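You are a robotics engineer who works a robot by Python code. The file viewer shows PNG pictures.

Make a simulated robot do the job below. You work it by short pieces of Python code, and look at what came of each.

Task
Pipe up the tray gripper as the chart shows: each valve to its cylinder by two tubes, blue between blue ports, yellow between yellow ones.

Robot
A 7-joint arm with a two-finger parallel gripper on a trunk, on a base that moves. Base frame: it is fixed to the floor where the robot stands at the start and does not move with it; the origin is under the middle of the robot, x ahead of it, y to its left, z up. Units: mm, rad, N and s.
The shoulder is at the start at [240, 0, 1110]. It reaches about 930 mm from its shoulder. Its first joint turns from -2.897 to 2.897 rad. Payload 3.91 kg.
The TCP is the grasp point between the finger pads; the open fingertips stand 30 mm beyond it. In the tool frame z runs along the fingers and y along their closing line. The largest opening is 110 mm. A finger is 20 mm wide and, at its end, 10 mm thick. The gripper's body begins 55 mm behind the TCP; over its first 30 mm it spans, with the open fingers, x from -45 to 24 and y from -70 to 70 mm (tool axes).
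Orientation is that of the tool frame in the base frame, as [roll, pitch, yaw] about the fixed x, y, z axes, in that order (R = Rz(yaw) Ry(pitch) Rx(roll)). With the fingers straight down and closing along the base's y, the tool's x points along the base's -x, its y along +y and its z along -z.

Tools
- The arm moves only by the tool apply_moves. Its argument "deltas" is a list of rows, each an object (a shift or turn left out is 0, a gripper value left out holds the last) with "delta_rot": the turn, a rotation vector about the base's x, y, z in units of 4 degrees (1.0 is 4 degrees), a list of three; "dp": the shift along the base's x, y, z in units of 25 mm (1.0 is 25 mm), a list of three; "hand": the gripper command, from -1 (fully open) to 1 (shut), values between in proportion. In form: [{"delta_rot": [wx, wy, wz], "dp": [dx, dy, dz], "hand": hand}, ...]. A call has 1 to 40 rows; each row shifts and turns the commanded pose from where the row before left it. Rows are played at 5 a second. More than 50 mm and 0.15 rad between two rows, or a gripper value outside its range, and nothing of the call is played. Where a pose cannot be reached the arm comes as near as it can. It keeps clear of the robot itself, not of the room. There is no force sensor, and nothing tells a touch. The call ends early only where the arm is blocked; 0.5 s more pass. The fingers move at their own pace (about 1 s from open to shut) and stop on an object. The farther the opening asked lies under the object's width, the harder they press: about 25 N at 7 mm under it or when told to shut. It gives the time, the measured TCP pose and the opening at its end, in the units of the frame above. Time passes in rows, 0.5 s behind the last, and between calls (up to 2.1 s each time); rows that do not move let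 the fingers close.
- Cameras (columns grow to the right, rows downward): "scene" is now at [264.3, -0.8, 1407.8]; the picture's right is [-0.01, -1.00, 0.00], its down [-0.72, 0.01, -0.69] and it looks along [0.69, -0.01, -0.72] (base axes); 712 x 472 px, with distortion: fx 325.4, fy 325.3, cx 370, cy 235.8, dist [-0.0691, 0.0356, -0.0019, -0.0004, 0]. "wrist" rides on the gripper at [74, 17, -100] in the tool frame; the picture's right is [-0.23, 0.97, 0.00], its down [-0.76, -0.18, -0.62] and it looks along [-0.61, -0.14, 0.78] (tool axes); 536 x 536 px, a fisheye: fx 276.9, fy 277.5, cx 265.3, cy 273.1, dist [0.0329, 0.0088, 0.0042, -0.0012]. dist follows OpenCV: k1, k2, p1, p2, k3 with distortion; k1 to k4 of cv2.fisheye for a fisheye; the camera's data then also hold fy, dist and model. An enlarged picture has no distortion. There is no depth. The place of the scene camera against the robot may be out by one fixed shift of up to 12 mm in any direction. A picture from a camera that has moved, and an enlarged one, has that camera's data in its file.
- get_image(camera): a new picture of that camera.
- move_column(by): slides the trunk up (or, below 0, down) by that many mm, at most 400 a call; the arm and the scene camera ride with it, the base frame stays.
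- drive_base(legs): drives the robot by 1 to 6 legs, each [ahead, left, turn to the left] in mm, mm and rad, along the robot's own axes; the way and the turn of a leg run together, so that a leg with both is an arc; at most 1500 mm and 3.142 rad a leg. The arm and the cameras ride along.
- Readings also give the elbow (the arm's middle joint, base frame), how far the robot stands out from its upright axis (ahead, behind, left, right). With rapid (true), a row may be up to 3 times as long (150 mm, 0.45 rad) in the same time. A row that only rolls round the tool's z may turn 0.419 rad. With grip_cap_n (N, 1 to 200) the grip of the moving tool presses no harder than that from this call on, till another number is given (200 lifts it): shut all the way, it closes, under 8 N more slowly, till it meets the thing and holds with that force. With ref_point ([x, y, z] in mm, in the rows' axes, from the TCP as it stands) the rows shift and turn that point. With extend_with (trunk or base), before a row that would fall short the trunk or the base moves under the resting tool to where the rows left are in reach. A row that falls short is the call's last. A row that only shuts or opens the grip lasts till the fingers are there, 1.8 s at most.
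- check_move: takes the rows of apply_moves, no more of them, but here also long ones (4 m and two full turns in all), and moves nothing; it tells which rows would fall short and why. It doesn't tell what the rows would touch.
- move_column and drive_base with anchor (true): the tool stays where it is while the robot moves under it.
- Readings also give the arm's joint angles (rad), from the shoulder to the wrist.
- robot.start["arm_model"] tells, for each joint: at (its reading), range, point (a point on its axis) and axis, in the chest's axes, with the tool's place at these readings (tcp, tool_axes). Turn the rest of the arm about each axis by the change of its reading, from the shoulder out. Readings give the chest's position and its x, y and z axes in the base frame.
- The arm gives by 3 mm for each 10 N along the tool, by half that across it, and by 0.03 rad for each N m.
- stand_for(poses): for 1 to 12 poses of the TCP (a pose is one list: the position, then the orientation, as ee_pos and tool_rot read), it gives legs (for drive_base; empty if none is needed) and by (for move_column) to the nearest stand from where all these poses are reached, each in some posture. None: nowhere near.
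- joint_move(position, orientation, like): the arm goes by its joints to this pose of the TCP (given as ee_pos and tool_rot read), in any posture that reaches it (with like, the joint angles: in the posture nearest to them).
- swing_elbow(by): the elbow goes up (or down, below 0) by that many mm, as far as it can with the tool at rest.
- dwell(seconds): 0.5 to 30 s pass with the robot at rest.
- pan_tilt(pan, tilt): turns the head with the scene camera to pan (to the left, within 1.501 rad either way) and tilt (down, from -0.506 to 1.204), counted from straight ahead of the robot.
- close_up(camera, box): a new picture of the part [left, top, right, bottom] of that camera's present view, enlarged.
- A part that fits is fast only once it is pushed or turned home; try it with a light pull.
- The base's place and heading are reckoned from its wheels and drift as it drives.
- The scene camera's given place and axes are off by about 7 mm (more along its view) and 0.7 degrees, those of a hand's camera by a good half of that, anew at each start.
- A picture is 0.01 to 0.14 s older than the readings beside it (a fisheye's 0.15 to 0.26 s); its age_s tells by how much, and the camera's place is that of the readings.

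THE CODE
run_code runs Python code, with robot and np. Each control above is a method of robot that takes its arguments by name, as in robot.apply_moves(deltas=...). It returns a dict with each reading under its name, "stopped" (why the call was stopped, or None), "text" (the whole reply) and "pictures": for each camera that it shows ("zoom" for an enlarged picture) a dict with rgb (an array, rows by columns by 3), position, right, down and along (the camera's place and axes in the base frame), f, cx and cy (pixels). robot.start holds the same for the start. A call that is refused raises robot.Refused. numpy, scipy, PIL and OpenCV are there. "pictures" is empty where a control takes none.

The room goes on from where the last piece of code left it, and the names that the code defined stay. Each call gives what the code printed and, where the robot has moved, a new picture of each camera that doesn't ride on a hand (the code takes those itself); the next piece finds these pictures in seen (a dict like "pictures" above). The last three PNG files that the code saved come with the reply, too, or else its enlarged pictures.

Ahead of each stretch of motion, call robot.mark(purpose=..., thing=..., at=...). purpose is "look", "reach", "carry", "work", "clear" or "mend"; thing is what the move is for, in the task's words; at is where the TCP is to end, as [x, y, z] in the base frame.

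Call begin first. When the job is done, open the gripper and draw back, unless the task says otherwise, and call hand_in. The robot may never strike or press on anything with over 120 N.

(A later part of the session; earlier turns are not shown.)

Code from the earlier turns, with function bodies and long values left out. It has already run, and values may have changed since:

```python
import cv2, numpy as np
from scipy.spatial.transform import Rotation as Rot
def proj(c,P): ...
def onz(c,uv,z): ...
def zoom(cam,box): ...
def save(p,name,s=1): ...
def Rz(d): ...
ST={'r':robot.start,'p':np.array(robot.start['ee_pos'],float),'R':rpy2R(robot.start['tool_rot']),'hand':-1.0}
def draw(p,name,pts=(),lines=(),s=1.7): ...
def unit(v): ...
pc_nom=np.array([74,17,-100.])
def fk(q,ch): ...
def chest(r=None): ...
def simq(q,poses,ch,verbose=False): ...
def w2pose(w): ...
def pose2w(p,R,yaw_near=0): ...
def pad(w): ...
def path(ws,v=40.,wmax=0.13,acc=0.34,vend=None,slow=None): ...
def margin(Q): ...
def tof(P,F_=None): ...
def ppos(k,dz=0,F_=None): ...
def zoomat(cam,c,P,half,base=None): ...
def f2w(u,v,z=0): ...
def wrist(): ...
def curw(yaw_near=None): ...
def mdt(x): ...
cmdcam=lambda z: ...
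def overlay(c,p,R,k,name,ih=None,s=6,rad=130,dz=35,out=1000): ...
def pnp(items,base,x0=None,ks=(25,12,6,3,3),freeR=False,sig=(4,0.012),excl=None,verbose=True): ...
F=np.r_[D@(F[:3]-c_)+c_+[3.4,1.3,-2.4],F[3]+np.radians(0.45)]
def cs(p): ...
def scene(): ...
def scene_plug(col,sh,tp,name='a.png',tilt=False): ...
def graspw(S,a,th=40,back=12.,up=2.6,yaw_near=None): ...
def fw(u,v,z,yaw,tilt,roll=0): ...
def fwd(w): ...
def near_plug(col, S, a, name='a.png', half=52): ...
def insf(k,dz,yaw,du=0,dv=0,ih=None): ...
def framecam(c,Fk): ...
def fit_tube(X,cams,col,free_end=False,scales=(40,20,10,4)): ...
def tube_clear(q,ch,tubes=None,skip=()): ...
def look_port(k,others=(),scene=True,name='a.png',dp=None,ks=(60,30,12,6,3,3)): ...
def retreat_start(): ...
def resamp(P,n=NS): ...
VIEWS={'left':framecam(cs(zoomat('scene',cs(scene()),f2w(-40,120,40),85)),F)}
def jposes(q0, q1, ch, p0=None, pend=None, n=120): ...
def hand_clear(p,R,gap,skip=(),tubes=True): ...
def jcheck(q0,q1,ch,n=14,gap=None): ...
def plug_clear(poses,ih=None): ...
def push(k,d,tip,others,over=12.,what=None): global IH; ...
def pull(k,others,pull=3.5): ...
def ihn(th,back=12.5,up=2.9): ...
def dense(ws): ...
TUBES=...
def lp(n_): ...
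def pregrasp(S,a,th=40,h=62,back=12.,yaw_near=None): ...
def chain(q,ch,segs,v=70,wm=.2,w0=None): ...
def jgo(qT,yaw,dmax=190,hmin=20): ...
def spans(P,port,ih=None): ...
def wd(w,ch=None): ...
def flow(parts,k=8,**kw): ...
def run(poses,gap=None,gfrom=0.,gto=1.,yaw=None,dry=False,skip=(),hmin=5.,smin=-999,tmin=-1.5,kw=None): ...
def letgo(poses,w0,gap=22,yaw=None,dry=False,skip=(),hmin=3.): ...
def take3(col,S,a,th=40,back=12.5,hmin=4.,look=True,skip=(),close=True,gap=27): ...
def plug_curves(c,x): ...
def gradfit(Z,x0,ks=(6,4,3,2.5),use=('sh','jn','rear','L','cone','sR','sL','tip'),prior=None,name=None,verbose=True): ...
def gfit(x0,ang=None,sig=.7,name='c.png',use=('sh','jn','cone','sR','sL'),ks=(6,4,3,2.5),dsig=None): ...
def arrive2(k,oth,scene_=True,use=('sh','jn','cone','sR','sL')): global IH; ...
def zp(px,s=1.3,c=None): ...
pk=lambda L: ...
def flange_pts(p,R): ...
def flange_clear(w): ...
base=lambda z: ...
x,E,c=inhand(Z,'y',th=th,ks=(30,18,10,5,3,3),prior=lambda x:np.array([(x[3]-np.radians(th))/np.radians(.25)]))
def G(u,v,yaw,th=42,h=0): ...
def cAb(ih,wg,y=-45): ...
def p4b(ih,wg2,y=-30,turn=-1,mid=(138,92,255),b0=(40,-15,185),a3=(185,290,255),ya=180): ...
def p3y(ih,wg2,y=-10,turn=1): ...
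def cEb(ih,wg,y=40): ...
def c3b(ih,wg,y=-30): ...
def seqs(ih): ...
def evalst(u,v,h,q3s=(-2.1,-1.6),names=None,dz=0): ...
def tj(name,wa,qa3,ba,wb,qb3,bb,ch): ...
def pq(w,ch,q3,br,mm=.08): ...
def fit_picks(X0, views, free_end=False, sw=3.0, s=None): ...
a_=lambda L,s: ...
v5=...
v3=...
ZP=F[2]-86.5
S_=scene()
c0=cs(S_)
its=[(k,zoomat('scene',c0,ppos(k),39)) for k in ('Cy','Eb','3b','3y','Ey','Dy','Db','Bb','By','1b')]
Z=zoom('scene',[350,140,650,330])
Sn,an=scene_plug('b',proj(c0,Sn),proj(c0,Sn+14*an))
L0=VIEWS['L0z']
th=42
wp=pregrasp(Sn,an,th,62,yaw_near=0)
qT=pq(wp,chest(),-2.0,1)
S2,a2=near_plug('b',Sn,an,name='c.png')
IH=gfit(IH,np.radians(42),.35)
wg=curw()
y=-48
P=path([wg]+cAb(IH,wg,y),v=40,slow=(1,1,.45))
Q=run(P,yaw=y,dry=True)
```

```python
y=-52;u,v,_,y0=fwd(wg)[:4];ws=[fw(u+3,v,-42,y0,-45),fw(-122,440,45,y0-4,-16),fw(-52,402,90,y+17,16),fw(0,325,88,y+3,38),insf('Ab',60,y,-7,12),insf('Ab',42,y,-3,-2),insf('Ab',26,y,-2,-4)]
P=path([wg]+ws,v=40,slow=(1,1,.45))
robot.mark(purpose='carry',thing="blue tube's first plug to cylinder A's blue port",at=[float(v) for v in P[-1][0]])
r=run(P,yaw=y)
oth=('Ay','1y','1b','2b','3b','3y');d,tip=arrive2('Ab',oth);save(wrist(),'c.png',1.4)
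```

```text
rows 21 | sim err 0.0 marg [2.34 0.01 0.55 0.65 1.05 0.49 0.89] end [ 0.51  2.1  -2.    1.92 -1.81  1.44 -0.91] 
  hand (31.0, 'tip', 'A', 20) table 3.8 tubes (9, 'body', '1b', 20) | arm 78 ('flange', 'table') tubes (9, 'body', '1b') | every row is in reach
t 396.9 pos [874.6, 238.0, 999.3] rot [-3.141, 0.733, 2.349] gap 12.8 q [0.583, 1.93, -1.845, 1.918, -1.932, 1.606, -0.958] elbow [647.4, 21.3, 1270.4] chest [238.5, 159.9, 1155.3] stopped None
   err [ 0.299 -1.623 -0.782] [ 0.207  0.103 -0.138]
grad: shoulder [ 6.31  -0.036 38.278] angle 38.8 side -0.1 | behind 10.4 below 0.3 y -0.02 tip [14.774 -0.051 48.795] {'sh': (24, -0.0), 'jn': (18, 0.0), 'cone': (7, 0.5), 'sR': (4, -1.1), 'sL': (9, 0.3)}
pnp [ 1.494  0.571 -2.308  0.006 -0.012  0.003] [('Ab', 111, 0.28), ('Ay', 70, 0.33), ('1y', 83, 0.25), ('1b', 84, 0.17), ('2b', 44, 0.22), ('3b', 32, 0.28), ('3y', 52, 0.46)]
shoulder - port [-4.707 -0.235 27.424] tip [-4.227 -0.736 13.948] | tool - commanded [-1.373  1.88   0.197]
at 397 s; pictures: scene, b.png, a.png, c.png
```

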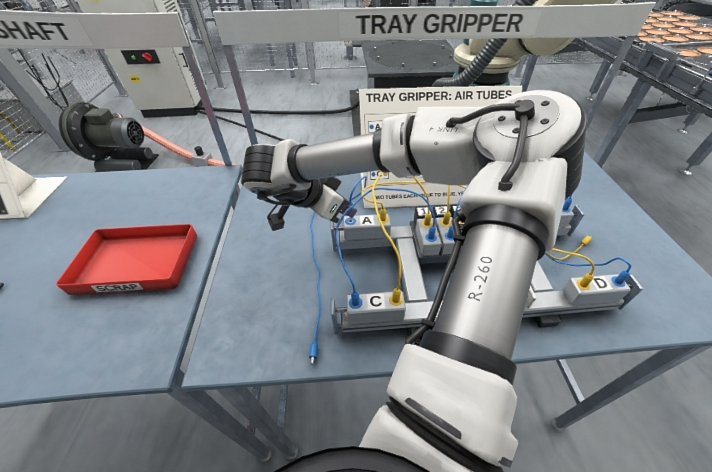

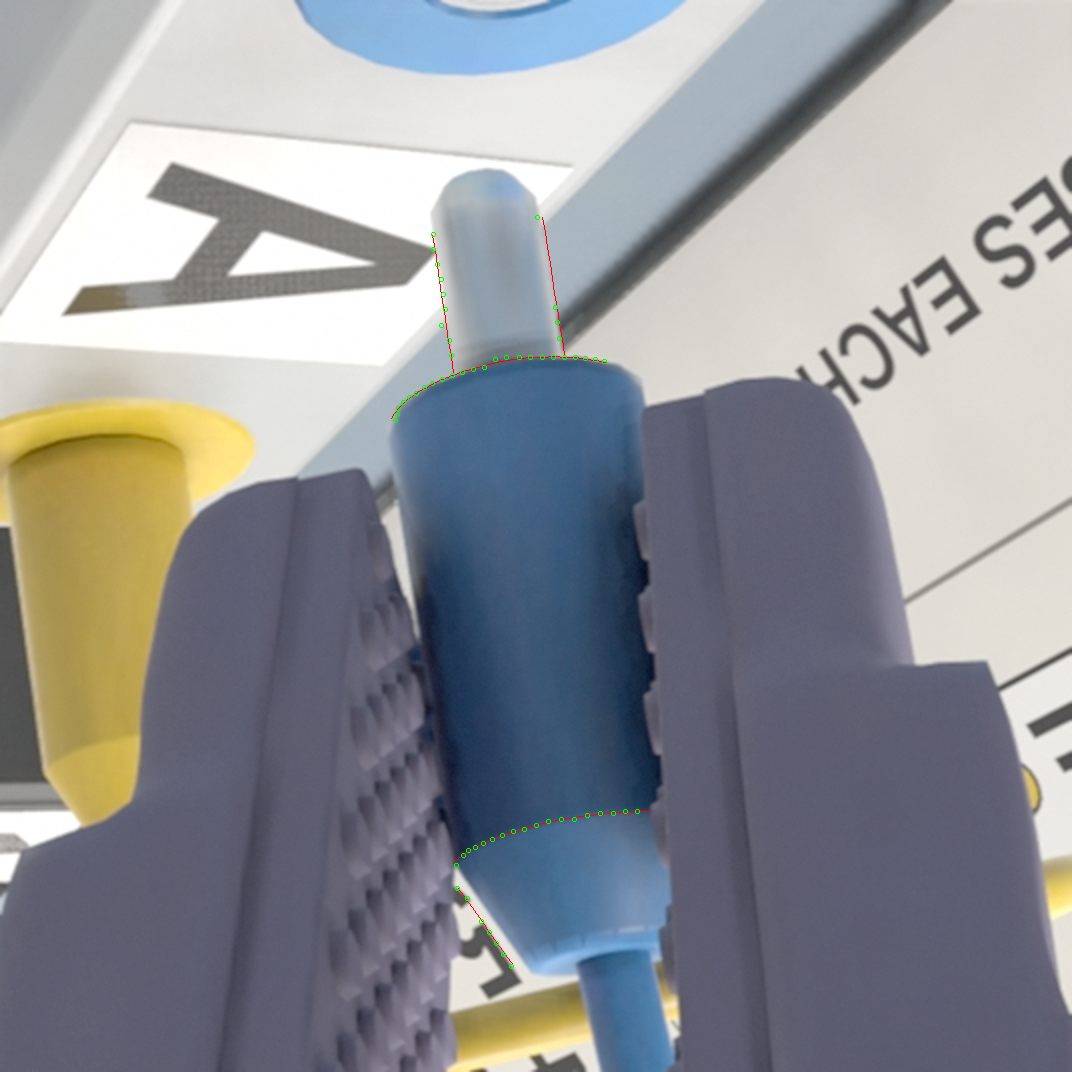

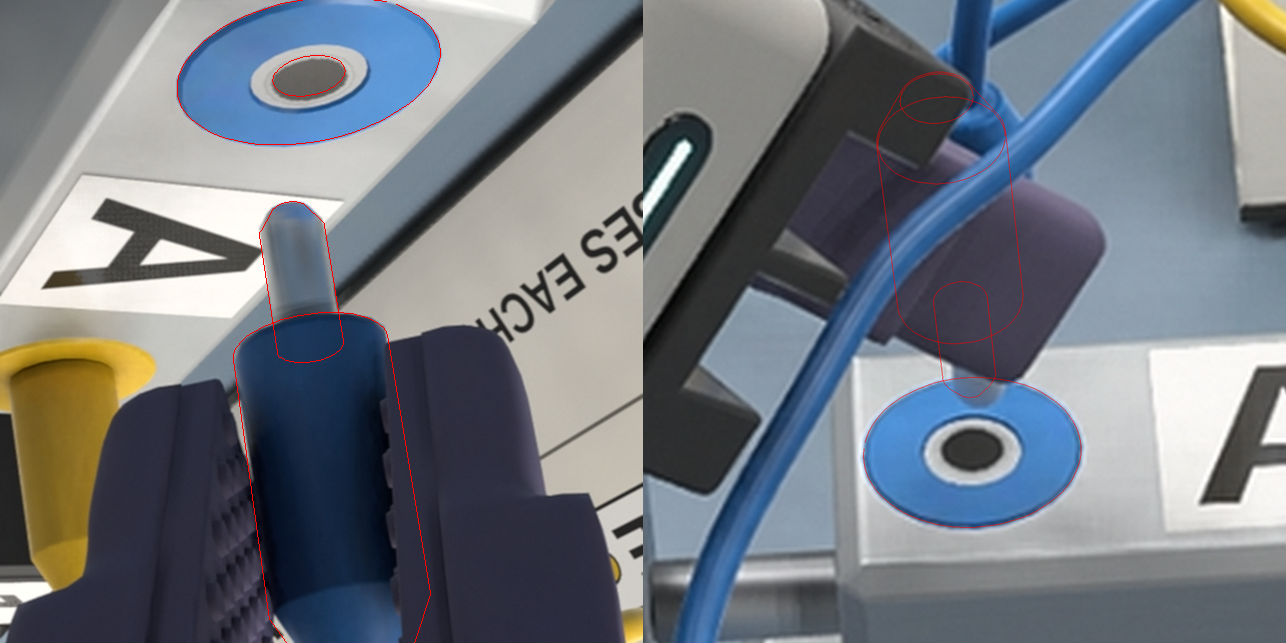

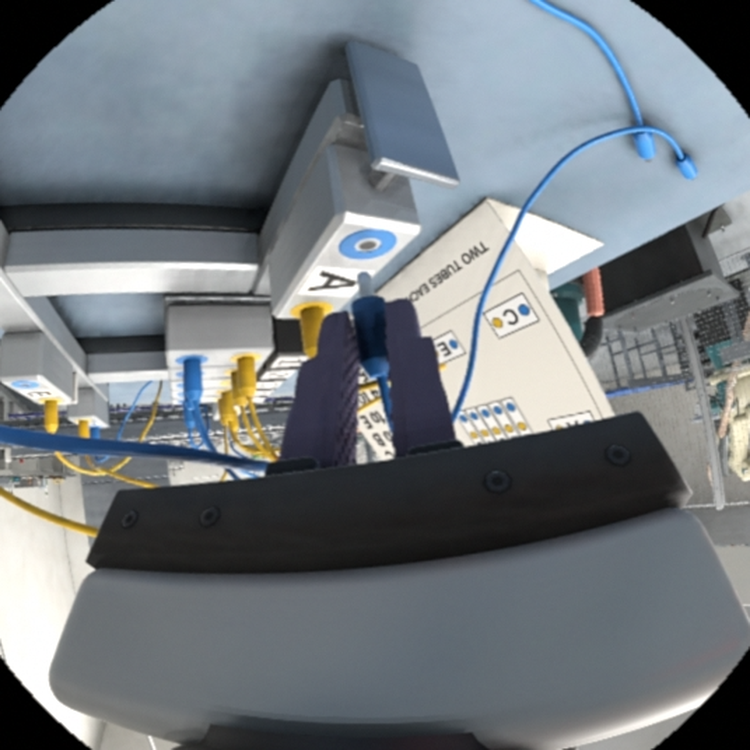

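```python
IH0=np.array([5.55,-.35,40.7,np.radians(42),0.]);Zb=zoom('wrist',[215,180,315,280])
d0=np.linalg.norm(IH0[:3]-pc_nom)
xg=gradfit(Zb,IH0,ks=(3,2.5,2),use=('sh','jn','sR','sL','tip'),name='b.png',prior=lambda x:np.array([(x[3]-IH0[3])/np.radians(.5)*.6,(np.linalg.norm(x[:3]-pc_nom)-d0)/.4*.6,(x[4]-IH0[4])/.01*.6]))
IH=xg;d,tip,Zh=look_port('Ab',oth)
pt,Rt_=ST['tool'];Zs=zoomat('scene',cs(scene()),ppos('Ab',10),39);c_=pnp([('Ab',Zs)],cs,ks=(8,4,3),sig=(1,0.001),verbose=False)[1][0];overlay(c_,pt,Rt_,'Ab','c.png',rad=50,dz=12,out=900);
```

```text
grad: shoulder [ 5.901 -0.177 39.339] angle 39.9 side -0.2 | behind 11.0 below 1.5 y -0.12 tip [14.558 -0.219 49.697] {'sh': (24, -0.1), 'jn': (19, 0.1), 'sR': (10, -0.5), 'sL': (9, 0.5), 'tip': (5, 0.5)}
pnp [ 1.491  0.572 -2.308  0.006 -0.012  0.003] [('Ab', 111, 0.29), ('Ay', 71, 0.3), ('1y', 84, 0.21), ('1b', 83, 0.17), ('2b', 45, 0.23), ('3b', 32, 0.27), ('3y', 52, 0.5)]
shoulder - port [-4.105 -1.061 26.906] tip [-3.818 -1.4   13.42 ] | tool - commanded [-1.374  1.88   0.198]
at 397 s; pictures: b.png, a.png, c.png
```

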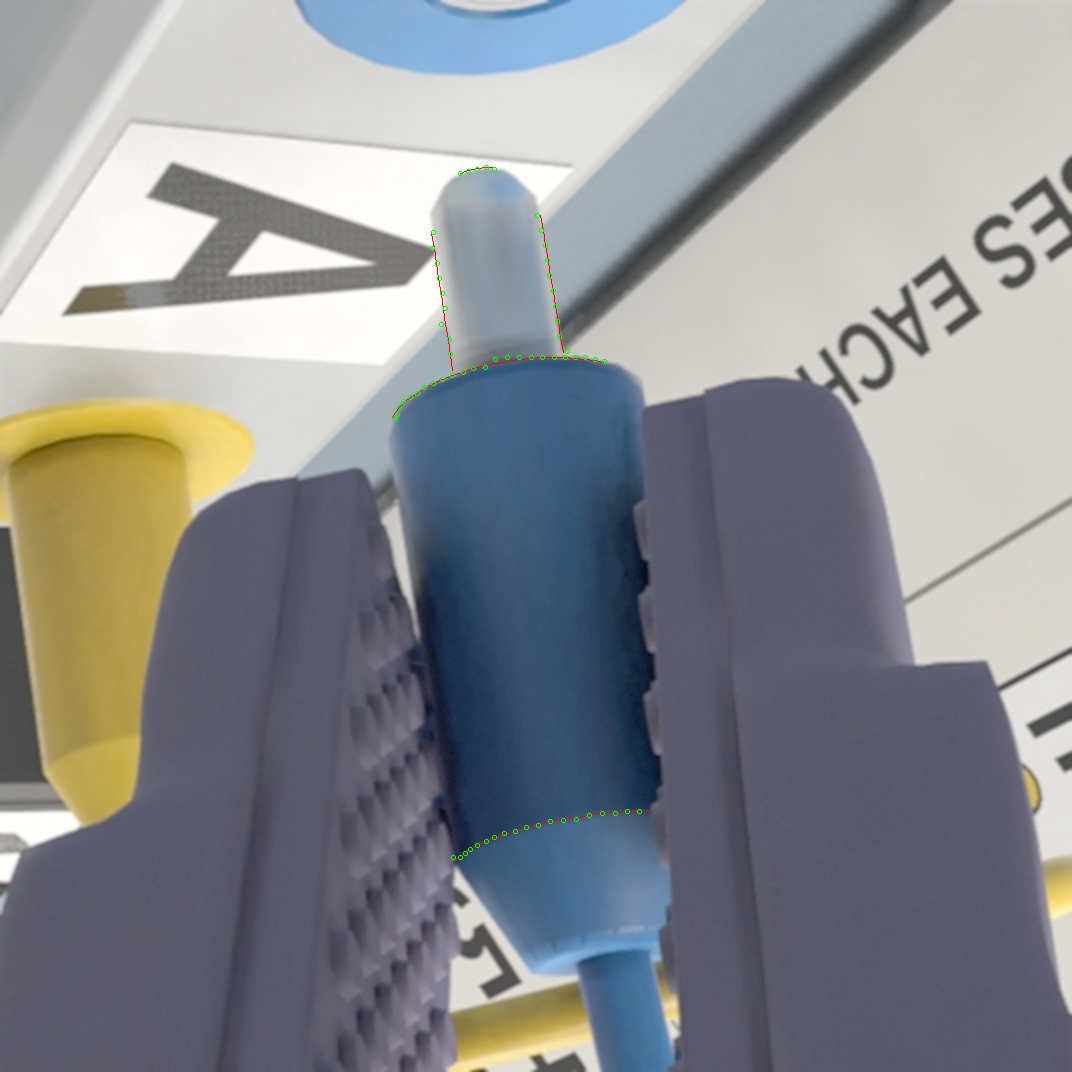

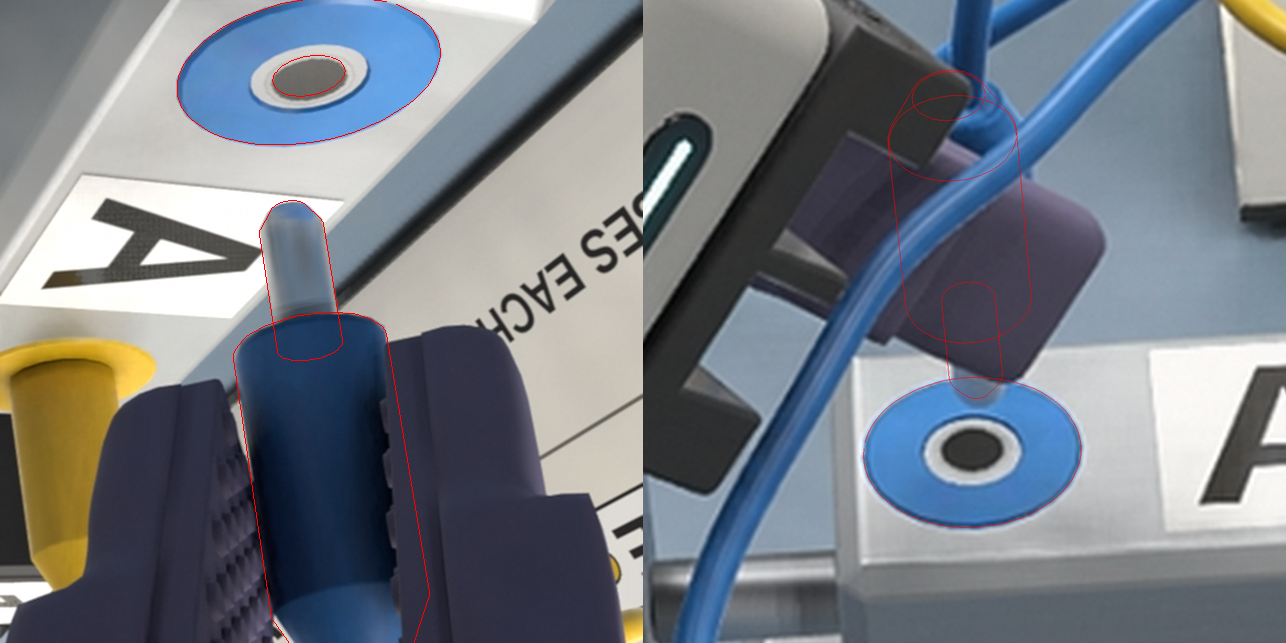

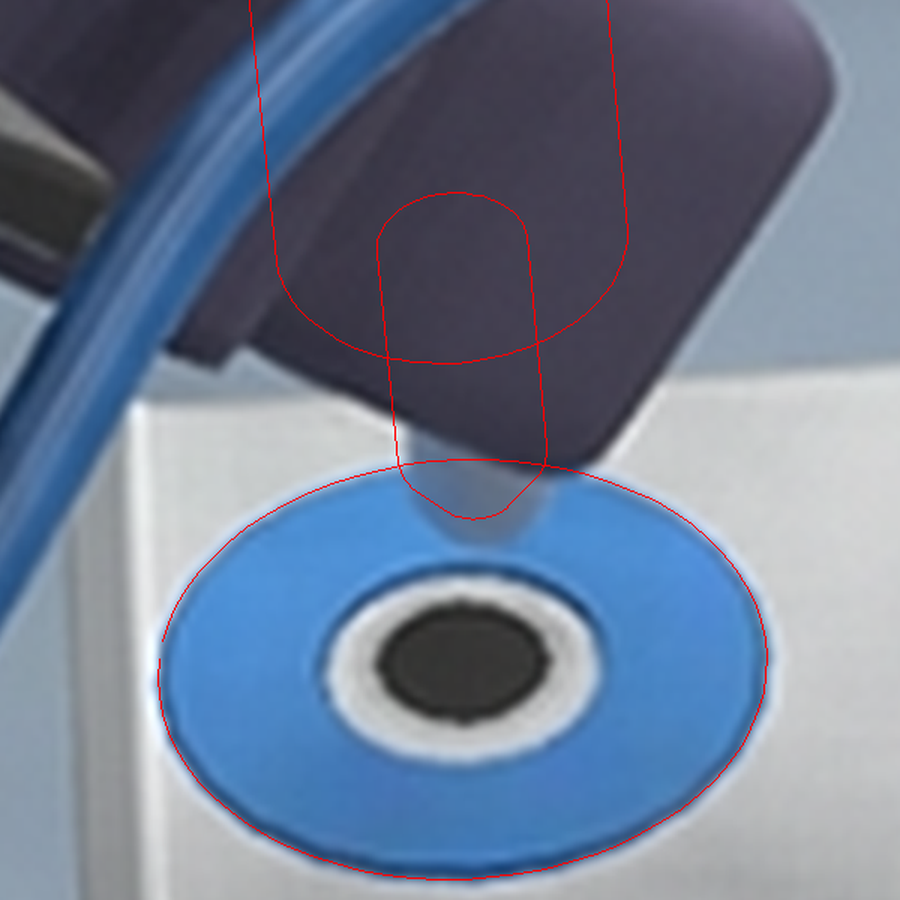

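```python
ray_=unit(np.array([14.56,-.22,49.7])-pc_nom);tp_=np.array([14.56,-.22,49.7])+.75*ray_;an_=np.radians(41.5)
IH=np.r_[tp_-13.49*np.array([np.sin(an_),0,np.cos(an_)]),an_,0];IH[1]=-.27;print(IH)
d,tip,Zh=look_port('Ab',oth,name='c.png')
hh=push('Ab',d,tip,oth,over=12,what="blue tube's first plug into cylinder A's blue port")
if abs(hh)<0.9: pull('Ab',oth)
```

```text
[ 5.346 -0.27  40.29   0.724  0.   ]
pnp [ 1.495  0.569 -2.306  0.006 -0.012  0.003] [('Ab', 111, 0.29), ('Ay', 70, 0.31), ('1y', 84, 0.22), ('1b', 83, 0.16), ('2b', 45, 0.24), ('3b', 32, 0.29), ('3y', 52, 0.46)]
shoulder - port [-3.442 -1.879 26.566] tip [-3.388 -1.916 13.072] | tool - commanded [-1.371  1.88   0.196]
tilt fix 0.0 hand (7.6, 'tip', 'pA', 4) (0, 'body', '1b', 1)
t 398.8 pos [877.8, 241.8, 973.3] rot [3.137, 0.763, 2.343] gap 12.8 q [0.541, 1.89, -1.908, 1.897, -1.993, 1.602, -0.915] elbow [660.3, 32.2, 1254.6] chest [236.1, 159.5, 1154.8] stopped None
   err [ 0.085  0.28  11.784] [-0.867 -1.257 -0.278]
pnp [ 1.537 -3.154 -0.879 -0.021 -0.013  0.011] [('Ab', 36, 0.21), ('Ay', 38, 0.16), ('1y', 81, 0.31), ('1b', 83, 0.24), ('2b', 44, 0.53), ('3b', 32, 0.42), ('3y', 49, 0.66)]
shoulder - port [0.033 0.155 0.149] tip [  0.368  -0.118 -13.338] | tool - commanded [-1.908  2.687 11.717]
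plug stands -0.22 over the port (e 0.27 n 98)
t 399.5 pos [878.0, 240.2, 975.1] rot [-3.14, 0.736, 2.35] gap 12.8 q [0.559, 1.897, -1.892, 1.902, -1.969, 1.588, -0.935] elbow [656.6, 25.6, 1260.4] chest [239.1, 160.1, 1154.1] stopped None
   err [ 0.285 -1.32  -1.916] [ 0.054  0.012 -0.119]
pnp [ 1.553 -1.151 -0.004 -0.006 -0.012  0.006] [('Ab', 36, 0.18), ('Ay', 39, 0.17), ('1y', 81, 0.2), ('1b', 83, 0.27), ('2b', 44, 0.49), ('3b', 35, 0.43), ('3y', 48, 0.57)]
shoulder - port [ 0.3   -0.191 -0.06 ] tip [  0.473  -0.349 -13.552] | tool - commanded [-1.307  2.002 -3.655]
plug stands -0.20 over the port (e 0.24 n 98)
HOLDS | pull taken up 3.9 mm
at 400 s; pictures: scene, c.png, a.png, b.png
```

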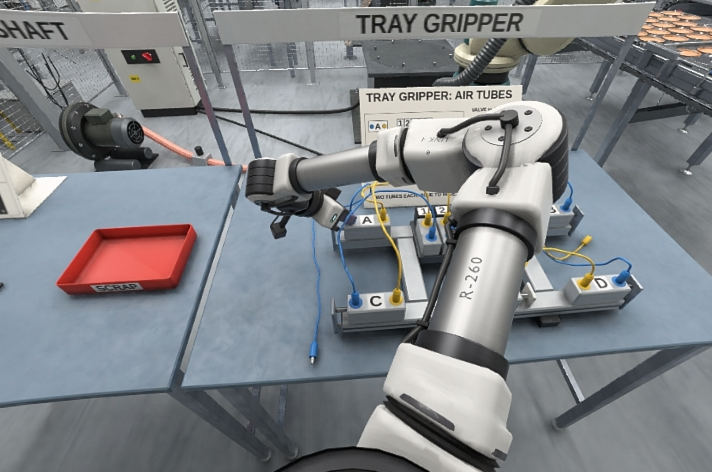

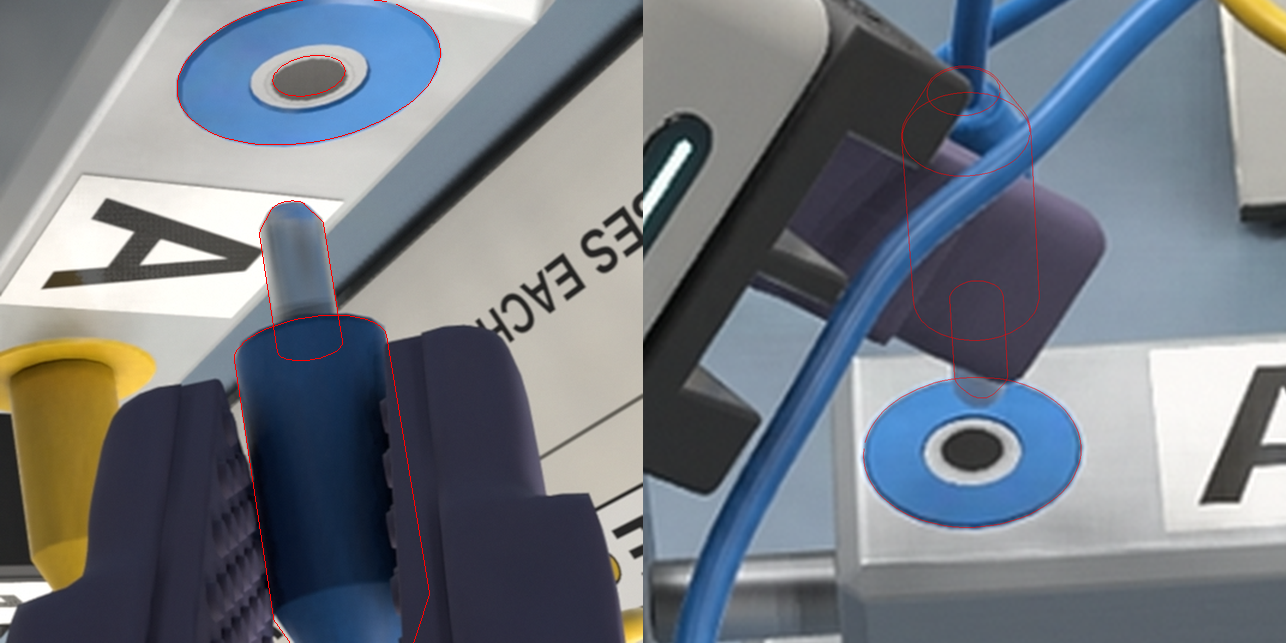

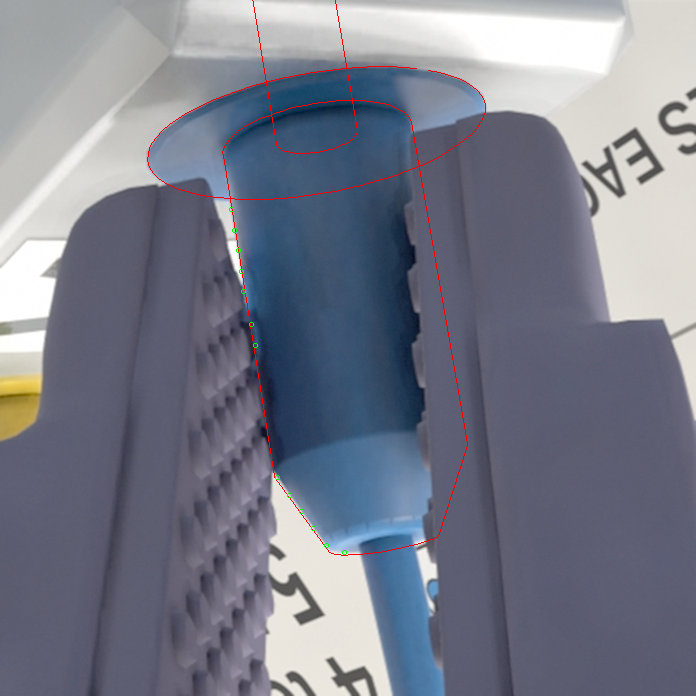

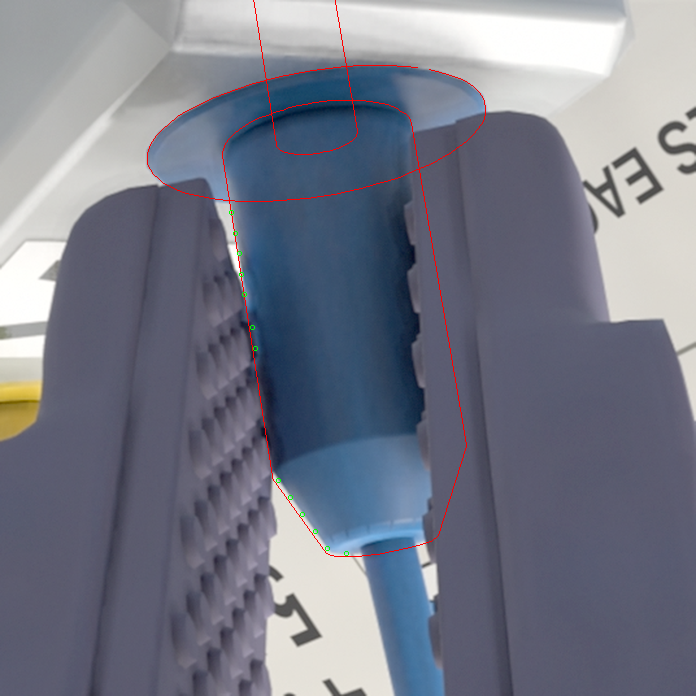

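```python
w_,zt=retreat_start();print(fwd(w_))
wr=[w_,w_+np.r_[-20*zt+[0,0,12],0,0,0],fw(0,335,115,-48,34)];Pr=path(wr,v=36,slow=(1,0,.45))
robot.mark(purpose='clear',thing="blue plug in cylinder A's blue port",at=[float(v) for v in Pr[-1][0]])
r=letgo(Pr,w_,24,yaw=-48,skip=('Ab','A'))
W=wrist();S_=scene();VIEWS['AbW']=framecam(cmdcam(W),F);VIEWS['AbS']=framecam(cs(S_),F);save(W,'a.png',1.6)
Z=zoom('scene',[270,140,420,260]);VIEWS['AbZ']=framecam(cs(Z),F);save(Z,'b.png',1.5)
```

```text
[ 21.9 252.3  11.2 -52.   42.2  -0.1]
rows 10 | sim err 0.1 marg [2.31 0.16 0.68 0.64 0.9  0.32 1.94] end [ 0.5   2.   -1.65  1.85 -1.69  1.68 -1.06] 
  hand (9.3, 'tip', 'pA', 0) (23.5, 'tip', 'plug Ab', 0) table 98.3 tubes (-1, 'body', '1b', 0) (18, 'finger', '1b', 0) | arm 103 ('flange', 'pA') tubes (-5, 'body', '1b') | every row is in reach
t 402.3 pos [848.4, 318.3, 1080.1] rot [3.141, 0.591, 2.42] gap 23.6 q [0.497, 1.993, -1.642, 1.847, -1.695, 1.688, -1.058] elbow [651.2, 53.0, 1297.7] chest [238.9, 159.6, 1154.7] stopped None
   err [0.555 0.448 0.125]
at 402 s; pictures: scene, a.png, b.png
```

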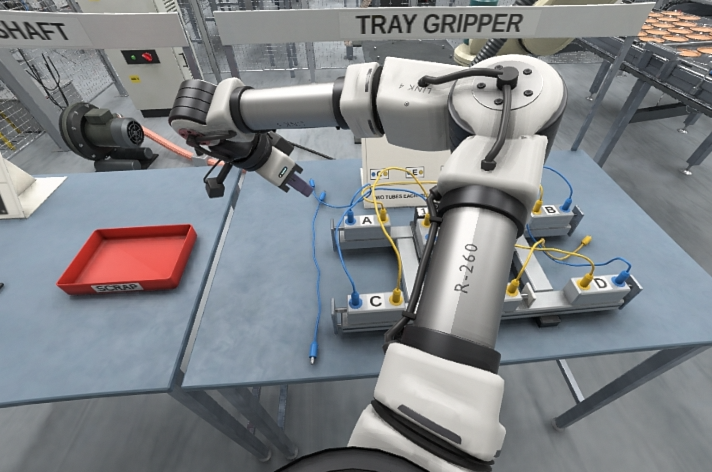

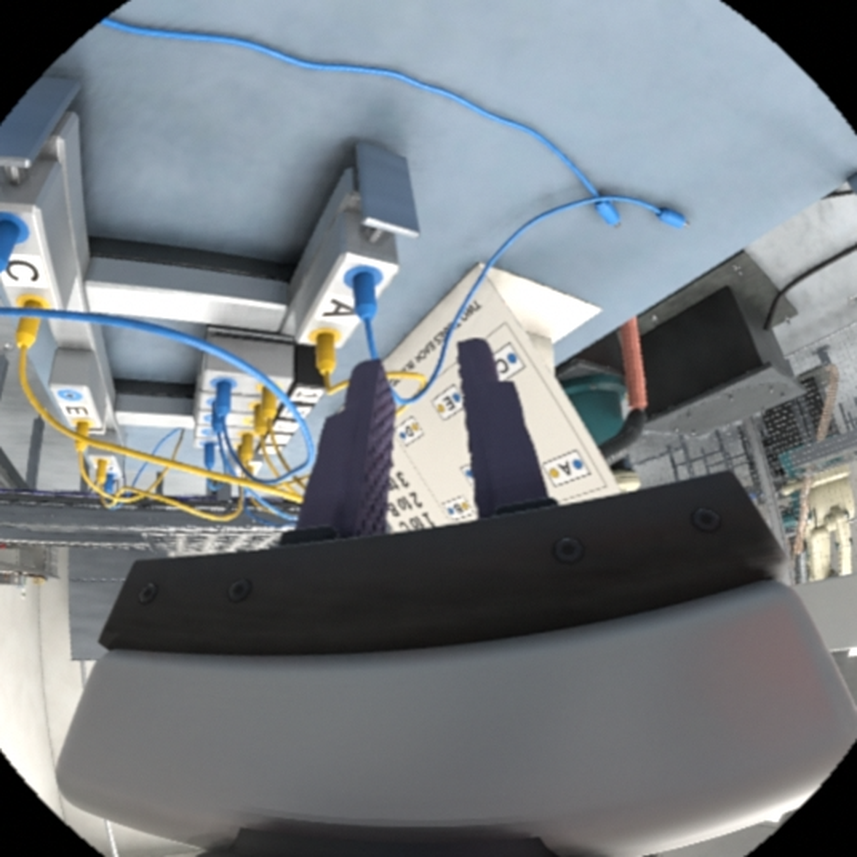

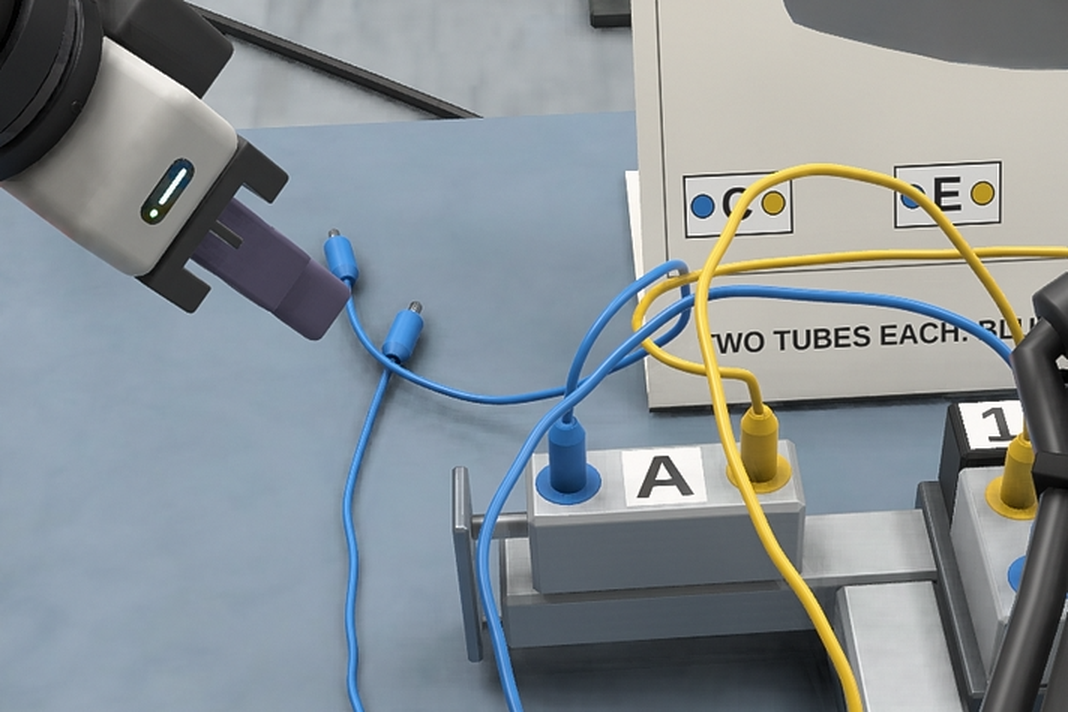

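```python
c0=cs(S_);cz=cs(Z);zp=lambda px,s=1.5:proj(c0,onz(cz,np.array(px)/s,ZP))
S,a=scene_plug('b',zp((337,243)),zp((333,229)));Sf=tof(S);af=Rz(-np.degrees(F[3]))@a
print('L2 far',tof(onz(cz,np.array([411,317])/1.5,ZP)))
X0=resamp(np.array([[22,252,30],[35,240,55],[65,210,58],[100,195,30],[130,215,-25],[150,260,-65],[185,320,-82],[230,362,-86],Sf-30*af]),22)
vv=[(VIEWS['AbZ'],a_([(568,415),(575,375),(605,320),(650,277),(682,266),(687,300),(672,335),(620,367),(560,392),(500,400),(440,390),(385,362),(355,322),(350,285)],1.5)),(VIEWS['AbW'],a_([(366,320),(375,355)],1.6)+a_([(398,402),(425,393),(452,345),(475,285),(510,240),(560,208),(610,198),(660,210)],1.6))]
X=fit_picks(X0,vv,free_end=True);print(X[::2].round().astype(int).tolist());TUBES['4b']=X
th=42;ih=ihn(th);wg=graspw(S,a,th,12.5,2.9,yaw_near=180);wp=pregrasp(S,a,th,62,yaw_near=180);print(fwd(wg),wd(wg),hand_clear(*w2pose(wg),27))
ch=chest();q=np.array(ST['r']['joint angles'])
for q3 in (-1.7,-2.1):
    for br in (1,-1):
        qT=pq(wp,ch,q3,br);print(qT.round(2),jcheck(q,qT,ch),pq(wg,ch,q3,br).round(2))
print([pq(insf('4b',26,-30,ih=ih),ch,-2.1,br).round(2) for br in(1,-1)])
```

```text
plug [1149.673  367.14   853.604] az 17.6 el 0.0 e 0.29 frame [294. 361. -86.]
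L2 far [234.73 323.2  -86.5 ]
[[22, 252, 30], [38, 237, 61], [65, 209, 65], [98, 202, 44], [120, 199, 11], [136, 204, -24], [142, 232, -51], [153, 265, -70], [166, 302, -77], [190, 333, -77], [226, 349, -81], [265, 356, -86]]
[282.  358.8 -83.8 190.9 -48.    0. ] 664 ((73.3, 'body', 'chart'), 0.7, (12, 'tip', '4b'))
[ 0.4   1.51 -1.7   1.15 -2.14  0.74  0.78] {'dev': 33, 'sink': 0, 'tubes': (2, 'fore', '1y'), 'hand': ((77.3, 'body', 'chart', 23), 62.7, (56, 'tip', '4b', 23)), 'len': 306, 'arm': 99} [ 0.33  1.4  -1.7   1.01 -2.19  0.65  0.75]
[ 0.4   1.51 -1.7   1.15  1.01 -0.74 -2.36] {'dev': 245, 'sink': 0, 'tubes': (2, 'fore', '1y'), 'hand': ((77.2, 'body', 'chart', 23), 62.7, (56, 'tip', '4b', 23)), 'len': 760, 'arm': 99} [ 0.33  1.4  -1.7   1.01  0.95 -0.65 -2.39]
[ 0.31  1.75 -2.1   1.15 -1.89  0.51  0.97] {'dev': 21, 'sink': 0, 'tubes': (33, 'fore', '1y'), 'hand': ((77.2, 'body', 'chart', 23), 62.6, (56, 'tip', '4b', 23)), 'len': 300, 'arm': 99} [ 0.26  1.61 -2.1   1.01 -1.96  0.46  0.95]
[ 0.31  1.75 -2.1   1.15  1.25 -0.51 -2.17] {'dev': 218, 'sink': 0, 'tubes': (33, 'fore', '1y'), 'hand': ((77.2, 'body', 'chart', 23), 62.7, (56, 'tip', '4b', 23)), 'len': 682, 'arm': 99} [ 0.26  1.61 -2.1   1.01  1.18 -0.46 -2.19]
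[array([ 1.49,  1.95, -1.8 ,  2.11, -2.14,  0.91, -1.74]), array([ 1.49,  1.95, -1.8 ,  2.11,  1.  , -0.91,  1.4 ])]
at 402 s; pictures: a.png
```

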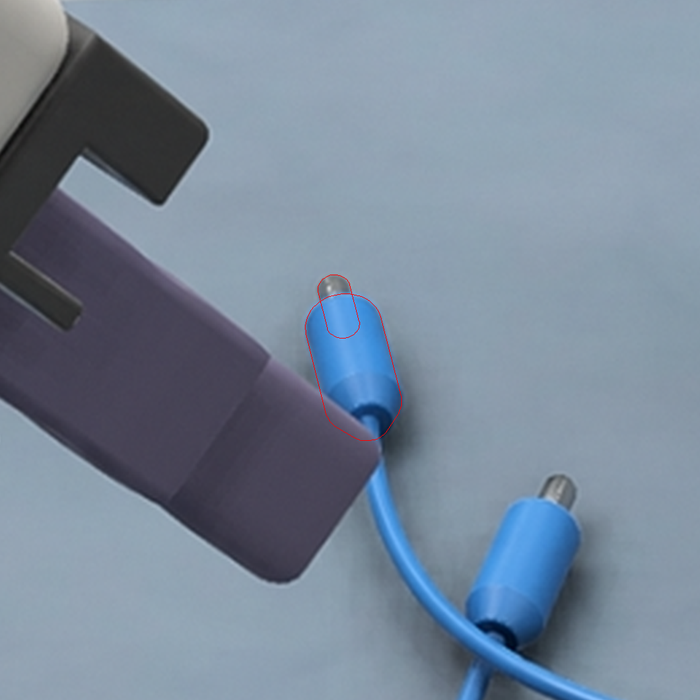

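```python
for q3 in (-2.1,-2.25,-2.4):
    qT=pq(wp,ch,q3,1);o,qg=chain(qT,ch,[('g',[wg])],w0=wp);print(qT.round(2),jcheck(q,qT,ch)['tubes'],qg.round(2),tube_clear(qg,ch,skip=('4b',)))
def qfor(tipP,q3,q567,ch,q0):
    q=np.array(q0,float);q[2]=q3;q[4:]=q567
    for _ in range(25):
        p,R,pts,axs=fk(q,ch);t=p+30*R[:,2];e=tipP-t
        if np.linalg.norm(e)<.02: break
        J=np.cross(axs,t-pts)[[0,1,3]].T;dq=np.linalg.lstsq(J,e,rcond=None)[0];q[[0,1,3]]+=dq*min(1,.3/abs(dq).max())
    return q
from scipy.interpolate import PchipInterpolator as PCH
def flip_path(qa,wa,qb,wb,keys,ch,n=90):
    # keys: (s, tip in frame coordinates, q3, J5, q6, J7)
    K=[np.r_[0,tof(pad(wa)[:3]),qa[2],qa[4:]]]+[np.r_[k[0],k[1],k[2:]] for k in keys]+[np.r_[1,tof(pad(wb)[:3]),qb[2],qb[4:]]];K=np.array(K);f=PCH(K[:,0],K[:,1:]);q=qa;Q=[];PP=[]
    for s in np.linspace(0,1,n):
        y=f(s);q=qfor(f2w(*y[:3]),y[3],y[4:],ch,q);Q.append(q);PP.append(fk(q,ch)[:2])
    A,B=w2pose(pad(wa)),w2pose(pad(wb));d0,d1=A[0]-PP[0][0],B[0]-PP[-1][0];r0=Rot.from_matrix(A[1]@PP[0][1].T).as_rotvec();r1=Rot.from_matrix(B[1]@PP[-1][1].T).as_rotvec()
    return [(p+d0*(1-s)+d1*s,Rot.from_rotvec(r0*(1-s)+r1*s).as_matrix()@R) for s,(p,R) in zip(np.linspace(0,1,n),PP)],np.array(Q)
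def describe(P,ih,port,step=3):
    St,at=mdt(ih);D=Rz(-np.degrees(F[3]));ae=lambda v:(round(np.degrees(np.arctan2(v[1],v[0]))),round(np.degrees(np.arcsin(v[2]))))
    for (p,R),s in list(zip(P,spans(P,port,ih)))[::step]: print(tof(p+R@St).round().astype(int).tolist(),'tool',ae(D@R[:,2]),'plug',ae(D@R@at),'span',s,'wd',round(wd(pose2w(p,R))))
def p4b2(ih,wg,qg,y=-30):
    u,v,_,y0,t0=fwd(wg)[:5];A=[wg,fw(u-12,v-2,-35,y0,t0),fw(230,335,90,y0-5,-50)];B=[fw(5,35,185,y,42),insf('4b',130,y,-12,68,ih),insf('4b',62,y,-22,64,ih),insf('4b',35,y,-14,36,ih),insf('4b',27,y,-2,6,ih),insf('4b',26,y,ih=ih)]
    qa=simq(qg,path(A),ch)[0][-1];qb=pq(B[0],ch,qa[2],-1);print(qa.round(2),qb.round(2))
    keys=[(.25,(200,270,195),qa[2],qa[4]+.25,.12,qa[6]+.55),(.42,(175,205,232),qa[2],qa[4]+.6,-.15,qa[6]+.85),(.7,(110,105,235),(qa[2]+qb[2])/2,qb[4]-1.1,-.5,qb[6]+.3)]
    M,QM=flip_path(qa,A[-1],qb,B[0],keys,ch);return flow([dense(A),M,dense(B)],v=44,wmax=.148,acc=.36),QM
qT=pq(wp,ch,-2.25,1);o,qg=chain(qT,ch,[('g',[wg])],w0=wp)
P,QM=p4b2(ih,wg,qg);Q,E=simq(qg,P,ch);print(len(P),E.max(),margin(Q).min(0).round(2));print(Q[::3].round(2));describe(P,ih,'Ab')
```

```text
[ 0.31  1.75 -2.1   1.15 -1.89  0.51  0.97] (33, 'fore', '1y') [ 0.25  1.62 -2.14  1.01 -1.94  0.44  0.97] (1, 'fore', '1y')
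[ 0.26  1.82 -2.25  1.15 -1.8   0.42  1.03] (44, 'fore', '1y') [ 0.2   1.69 -2.29  1.01 -1.86  0.37  1.03] (13, 'fore', '1b')
[ 0.2   1.88 -2.4   1.15 -1.71  0.33  1.07] (50, 'finger', '4b') [ 0.15  1.74 -2.44  1.01 -1.77  0.29  1.09] (22, 'fore', '1b')
[ 0.39  2.09 -2.18  1.43 -1.83  0.52  1.22] [ 1.35  2.06 -1.48  1.99  1.35 -1.16  1.28]
37 175.65979405295118 [1.68 0.01 0.28 0.3  0.11 0.05 0.01]
[[ 0.21  1.71 -2.28  1.04 -1.86  0.38  1.05]
 [ 0.33  1.95 -2.22  1.31 -1.83  0.47  1.13]
 [ 0.53  2.14 -2.08  1.51 -1.8   0.44  1.4 ]
 [ 0.73  2.15 -1.94  1.59 -1.72  0.34  1.66]
 [ 0.9   2.12 -1.83  1.64 -1.7   0.26  1.97]
 [ 1.06  1.98 -1.68  1.72 -1.93  0.27  2.45]
 [ 1.17  1.67 -1.45  1.83 -2.23  0.48  2.86]
 [ 1.11  1.23 -1.11  1.93 -2.43  0.9   2.99]
 [ 0.72  0.85 -0.55  2.03 -2.75  1.41  2.99]
 [ 0.58  0.83 -0.22  2.04 -2.75  1.75  2.99]
 [ 0.56  0.78 -0.03  2.04 -2.75  1.96  2.99]
 [ 0.61  0.48  0.03  2.26 -2.75  1.96  2.99]
 [ 0.75  0.49 -0.09  2.1  -2.75  1.83  2.99]]
[292, 361, -76] tool (11, -42) plug (11, 0) span 282 wd 660
[262, 350, 29] tool (9, -41) plug (9, 1) span 230 wd 614
[233, 316, 134] tool (11, -37) plug (0, 4) span 217 wd 573
[216, 277, 185] tool (17, -31) plug (-11, 1) span 228 wd 556
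[201, 237, 216] tool (20, -26) plug (-20, -7) span 242 wd 542
[183, 194, 228] tool (19, -20) plug (-25, -17) span 251 wd 523
[162, 157, 229] tool (15, -14) plug (-28, -28) span 257 wd 496
[140, 124, 228] tool (6, -12) plug (-30, -40) span 265 wd 467
[106, 89, 224] tool (-6, -17) plug (-33, -53) span 275 wd 439
[60, 57, 204] tool (-20, -29) plug (-41, -69) span 278 wd 429
[1, 34, 170] tool (-30, -46) plug (-49, -88) span 277 wd 438
code274:19: RuntimeWarning: invalid value encountered in arcsin
  St,at=mdt(ih);D=Rz(-np.degrees(F[3]));ae=lambda v:(round(np.degrees(np.arctan2(v[1],v[0]))),round(np.degrees(np.arcsin(v[2]))))
Traceback (most recent call last):
  File "code274", line 27, in <module>
    P,QM=p4b2(ih,wg,qg);Q,E=simq(qg,P,ch);print(len(P),E.max(),margin(Q).min(0).round(2));print(Q[::3].round(2));describe(P,ih,'Ab')
                                                                                                                 ~~~~~~~~^^^^^^^^^^^
  File "code274", line 20, in describe
    for (p,R),s in list(zip(P,spans(P,port,ih)))[::step]: print(tof(p+R@St).round().astype(int).tolist(),'tool',ae(D@R[:,2]),'plug',ae(D@R@at),'span',s,'wd',round(wd(pose2w(p,R))))
                                                                                                                                    ~~^^^^^^^^
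  File "code274", line 19, in <lambda>
    St,at=mdt(ih);D=Rz(-np.degrees(F[3]));ae=lambda v:(round(np.degrees(np.arctan2(v[1],v[0]))),round(np.degrees(np.arcsin(v[2]))))
                                                                                                ~~~~~^^^^^^^^^^^^^^^^^^^^^^^^^^^^^
ValueError: cannot convert float NaN to integer
at 402 s; pictures: none, as the robot has not moved
```

```python
def describe(P,ih,port,step=3):
    St,at=mdt(ih);D=Rz(-np.degrees(F[3]));ae=lambda v:(round(np.degrees(np.arctan2(v[1],v[0]))),round(np.degrees(np.arcsin(np.clip(v[2],-1,1)))))
    for (p,R),s in list(zip(P,spans(P,port,ih)))[::step]: print(tof(p+R@St).round().astype(int).tolist(),'tool',ae(D@R[:,2]),'plug',ae(D@R@at),'span',s)
u,v,_,y0,t0=fwd(wg)[:5]
for a3 in ((225,335,90,y0-5,-52),(200,300,120,y0-15,-58)):
  for b0 in ((5,35,185,-30,42),(20,45,175,-25,52),(40,60,175,-10,55)):
    A=[wg,fw(u-12,v-2,-35,y0,t0),fw(*a3)];qa=simq(qg,path(A),ch)[0][-1];qb=pq(fw(*b0),ch,-2.1,-1);PP=jposes(qa,qb,ch,p0=w2pose(A[-1]),n=25);j=jcheck(qa,qb,ch,gap=13)
    print(a3,b0,qa.round(1),qb.round(1),'dev',j['dev'],'span',max(spans(PP,'Ab',ih)),j['hand'],j['tubes'])
describe(PP,ih,'Ab',2)
```

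```text
(225, 335, 90, np.float64(185.9), -52) (5, 35, 185, -30, 42) [ 0.4  2.1 -2.2  1.5 -2.   0.5  1.3] [ 1.3  1.9 -1.4  2.   1.3 -1.3  1.2] dev 158 span 326 ((120.0, 'body', 'plug Ab', 2), 165.9, (70, 'cam', '1y', 14)) (73, 'cam', '1y')
(225, 335, 90, np.float64(185.9), -52) (20, 45, 175, -25, 52) [ 0.4  2.1 -2.2  1.5 -2.   0.5  1.3] [ 1.4  2.  -1.5  2.1  1.1 -1.1  1.4] dev 125 span 284 ((108.8, 'body', 'plug Ab', 3), 161.3, (42, 'cam', '1y', 16)) (47, 'cam', '1y')
(225, 335, 90, np.float64(185.9), -52) (40, 60, 175, -10, 55) [ 0.4  2.1 -2.2  1.5 -2.   0.5  1.3] [ 1.4  2.1 -1.6  2.1  1.1 -0.7  1.2] dev 87 span 256 ((98.9, 'body', 'plug Ab', 4), 160.5, (39, 'cam', '1y', 14)) (42, 'cam', '1y')
(200, 300, 120, np.float64(175.9), -58) (5, 35, 185, -30, 42) [ 0.5  2.2 -2.1  1.7 -2.2  0.7  1.7] [ 1.3  1.9 -1.4  2.   1.3 -1.3  1.2] dev 155 span 326 ((96.3, 'body', 'plug Ab', 2), 170.6, (73, 'cam', '1y', 13)) (75, 'body', '4b')
(200, 300, 120, np.float64(175.9), -58) (20, 45, 175, -25, 52) [ 0.5  2.2 -2.1  1.7 -2.2  0.7  1.7] [ 1.4  2.  -1.5  2.1  1.1 -1.1  1.4] dev 121 span 282 ((84.7, 'body', 'plug Ab', 3), 164.4, (45, 'cam', '1y', 13)) (48, 'cam', '1y')
(200, 300, 120, np.float64(175.9), -58) (40, 60, 175, -10, 55) [ 0.5  2.2 -2.1  1.7 -2.2  0.7  1.7] [ 1.4  2.1 -1.6  2.1  1.1 -0.7  1.2] dev 84 span 254 ((76.4, 'body', 'plug Ab', 4), 160.4, (30, 'cam', '1y', 13)) (34, 'cam', '1y')
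[213, 299, 120] tool (-4, -32) plug (-4, 10) span 189
[182, 305, 88] tool (5, -42) plug (-7, -1) span 154
[154, 320, 77] tool (18, -46) plug (-8, -11) span 136
[134, 336, 85] tool (31, -44) plug (-8, -18) span 137
[123, 345, 109] tool (39, -38) plug (-8, -24) span 152
[122, 342, 141] tool (41, -30) plug (-8, -28) span 173
[128, 323, 176] tool (38, -22) plug (-8, -32) span 196
[135, 288, 205] tool (31, -16) plug (-10, -36) span 216
[139, 241, 223] tool (23, -13) plug (-13, -41) span 233
[134, 187, 226] tool (13, -13) plug (-16, -48) span 245
[118, 134, 216] tool (4, -18) plug (-18, -56) span 252
[88, 90, 193] tool (-4, -25) plug (-18, -66) span 254
[45, 59, 163] tool (-10, -35) plug (-10, -77) span 252
at 402 s; pictures: none, as the robot has not moved
```

```python
res=[]
for a3 in ((255,365,30,205,-62),(245,360,80,210,-65),(235,340,130,215,-68),(225,310,170,215,-72),(210,280,200,210,-70)):
  A=[wg,fw(u-10,v,-35,y0+2,t0-1),fw(*a3)];qa=simq(qg,path(A),ch)[0][-1]
  for b0 in ((15,40,185,-28,46),(35,45,180,-20,50)):
    qb=pq(fw(*b0),ch,-2.1,-1);PP=jposes(qa,qb,ch,p0=w2pose(A[-1]),n=13);j=jcheck(qa,qb,ch,gap=13);sp=spans(PP,'Ab',ih)
    print(a3,b0[:3],qa[[2,4,5,6]].round(1),'dev',j['dev'],'sink',j['sink'],'span',min(sp),max(sp),j['hand'][0][:3],j['hand'][2][:3],j['tubes'])
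a3=(235,340,130,215,-68);b0=(15,40,185,-28,46);A=[wg,fw(u-10,v,-35,y0+2,t0-1),fw(*a3)];qa=simq(qg,path(A),ch)[0][-1];qb=pq(fw(*b0),ch,-2.1,-1);PP=jposes(qa,qb,ch,p0=w2pose(A[-1]),n=13);describe(PP,ih,'Ab',1)
```

```text
(255, 365, 30, 205, -62) (15, 40, 185) [-2.1 -2.4  0.2  1.3] dev 180 sink 0 span 228 339 (83.2, 'body', 'chart') (79, 'body', '4b') (13, 'fore', '1y')
(255, 365, 30, 205, -62) (35, 45, 180) [-2.1 -2.4  0.2  1.3] dev 160 sink 0 span 224 320 (82.2, 'body', 'chart') (67, 'cam', '1y') (13, 'fore', '1y')
(245, 360, 80, 210, -65) (15, 40, 185) [-2.  -2.3  0.1  1.1] dev 173 sink 0 span 231 347 (93.1, 'body', 'chart') (83, 'tip', '2b') (34, 'fore', '1y')
(245, 360, 80, 210, -65) (35, 45, 180) [-2.  -2.3  0.1  1.1] dev 153 sink 0 span 228 328 (92.0, 'body', 'chart') (76, 'cam', '1y') (30, 'wrist', '1y')
(235, 340, 130, 215, -68) (15, 40, 185) [-2.2 -2.  -0.1  1. ] dev 156 sink 0 span 234 348 (100.9, 'body', 'chart') (83, 'tip', '2b') (47, 'wrist', '1y')
(235, 340, 130, 215, -68) (35, 45, 180) [-2.2 -2.  -0.1  1. ] dev 135 sink 0 span 234 329 (99.8, 'body', 'chart') (77, 'tip', '2b') (44, 'wrist', '1y')
(225, 310, 170, 215, -72) (15, 40, 185) [-2.1 -2.1 -0.1  1. ] dev 158 sink 0 span 236 366 (114.2, 'finger', 'chart') (83, 'tip', '2b') (59, 'wrist', '1y')
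(225, 310, 170, 215, -72) (35, 45, 180) [-2.1 -2.1 -0.1  1. ] dev 139 sink 0 span 236 346 (112.8, 'finger', 'chart') (77, 'tip', '2b') (59, 'wrist', '1y')
(210, 280, 200, 210, -70) (15, 40, 185) [-2.1 -1.9 -0.1  1. ] dev 140 sink 0 span 238 363 (118.4, 'tip', 'chart') (83, 'tip', '2b') (84, 'finger', '2b')
(210, 280, 200, 210, -70) (35, 45, 180) [-2.1 -1.9 -0.1  1. ] dev 122 sink 0 span 238 343 (117.0, 'tip', 'chart') (77, 'tip', '2b') (78, 'finger', '2b')
[245, 348, 132] tool (35, -22) plug (35, 20) span 234
[236, 346, 165] tool (37, -16) plug (23, 24) span 240
[231, 335, 205] tool (37, -8) plug (10, 25) span 256
[229, 311, 244] tool (33, -1) plug (-3, 22) span 277
[227, 276, 278] tool (27, 5) plug (-15, 15) span 300
[224, 231, 303] tool (18, 9) plug (-24, 6) span 321
[217, 182, 315] tool (8, 9) plug (-32, -5) span 338
[204, 133, 313] tool (-2, 6) plug (-37, -17) span 347
[183, 90, 298] tool (-10, 0) plug (-41, -30) span 348
[154, 56, 272] tool (-17, -8) plug (-44, -44) span 339
[117, 36, 239] tool (-23, -19) plug (-45, -58) span 323
[71, 30, 205] tool (-26, -31) plug (-45, -72) span 299
[18, 38, 173] tool (-28, -44) plug (-28, -86) span 274
at 402 s; pictures: none, as the robot has not moved
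```

```python
qT=pq(wp,ch,-2.3,1)
robot.mark(purpose='reach',thing="free plug of cylinder A's blue tube",at=[float(v) for v in w2pose(wg)[0]])
r=jgo(qT,fwd(wp)[3])
S2,a2=near_plug('b',S,unit(a+[0,0,-.1]),name='c.png');save(wrist(),'a.png',1.4)
```

```text
{'dev': 30, 'sink': 0, 'tubes': (48, 'fore', '1y'), 'hand': ((72.1, 'tip', 'pA', 6), 60.3, (53, 'tip', '4b', 20)), 'len': 305, 'arm': 99}
t 405.2 pos [1106.4, 353.1, 939.2] rot [-3.138, -0.835, 0.303] gap 23.6 q [0.262, 1.824, -2.248, 1.147, -1.782, 0.422, 1.007] elbow [687.4, 114.2, 1220.6] chest [238.6, 159.7, 1154.2] stopped None
   wanted [ 0.242  1.843 -2.3    1.15  -1.774  0.391  1.042] err [0.942 0.029 0.956]
plug [1147.477  369.358  853.798] az 18.8 el -0.4 e 0.10 n 229 frame [292. 364. -86.]
at 405 s; pictures: scene, c.png, a.png
```

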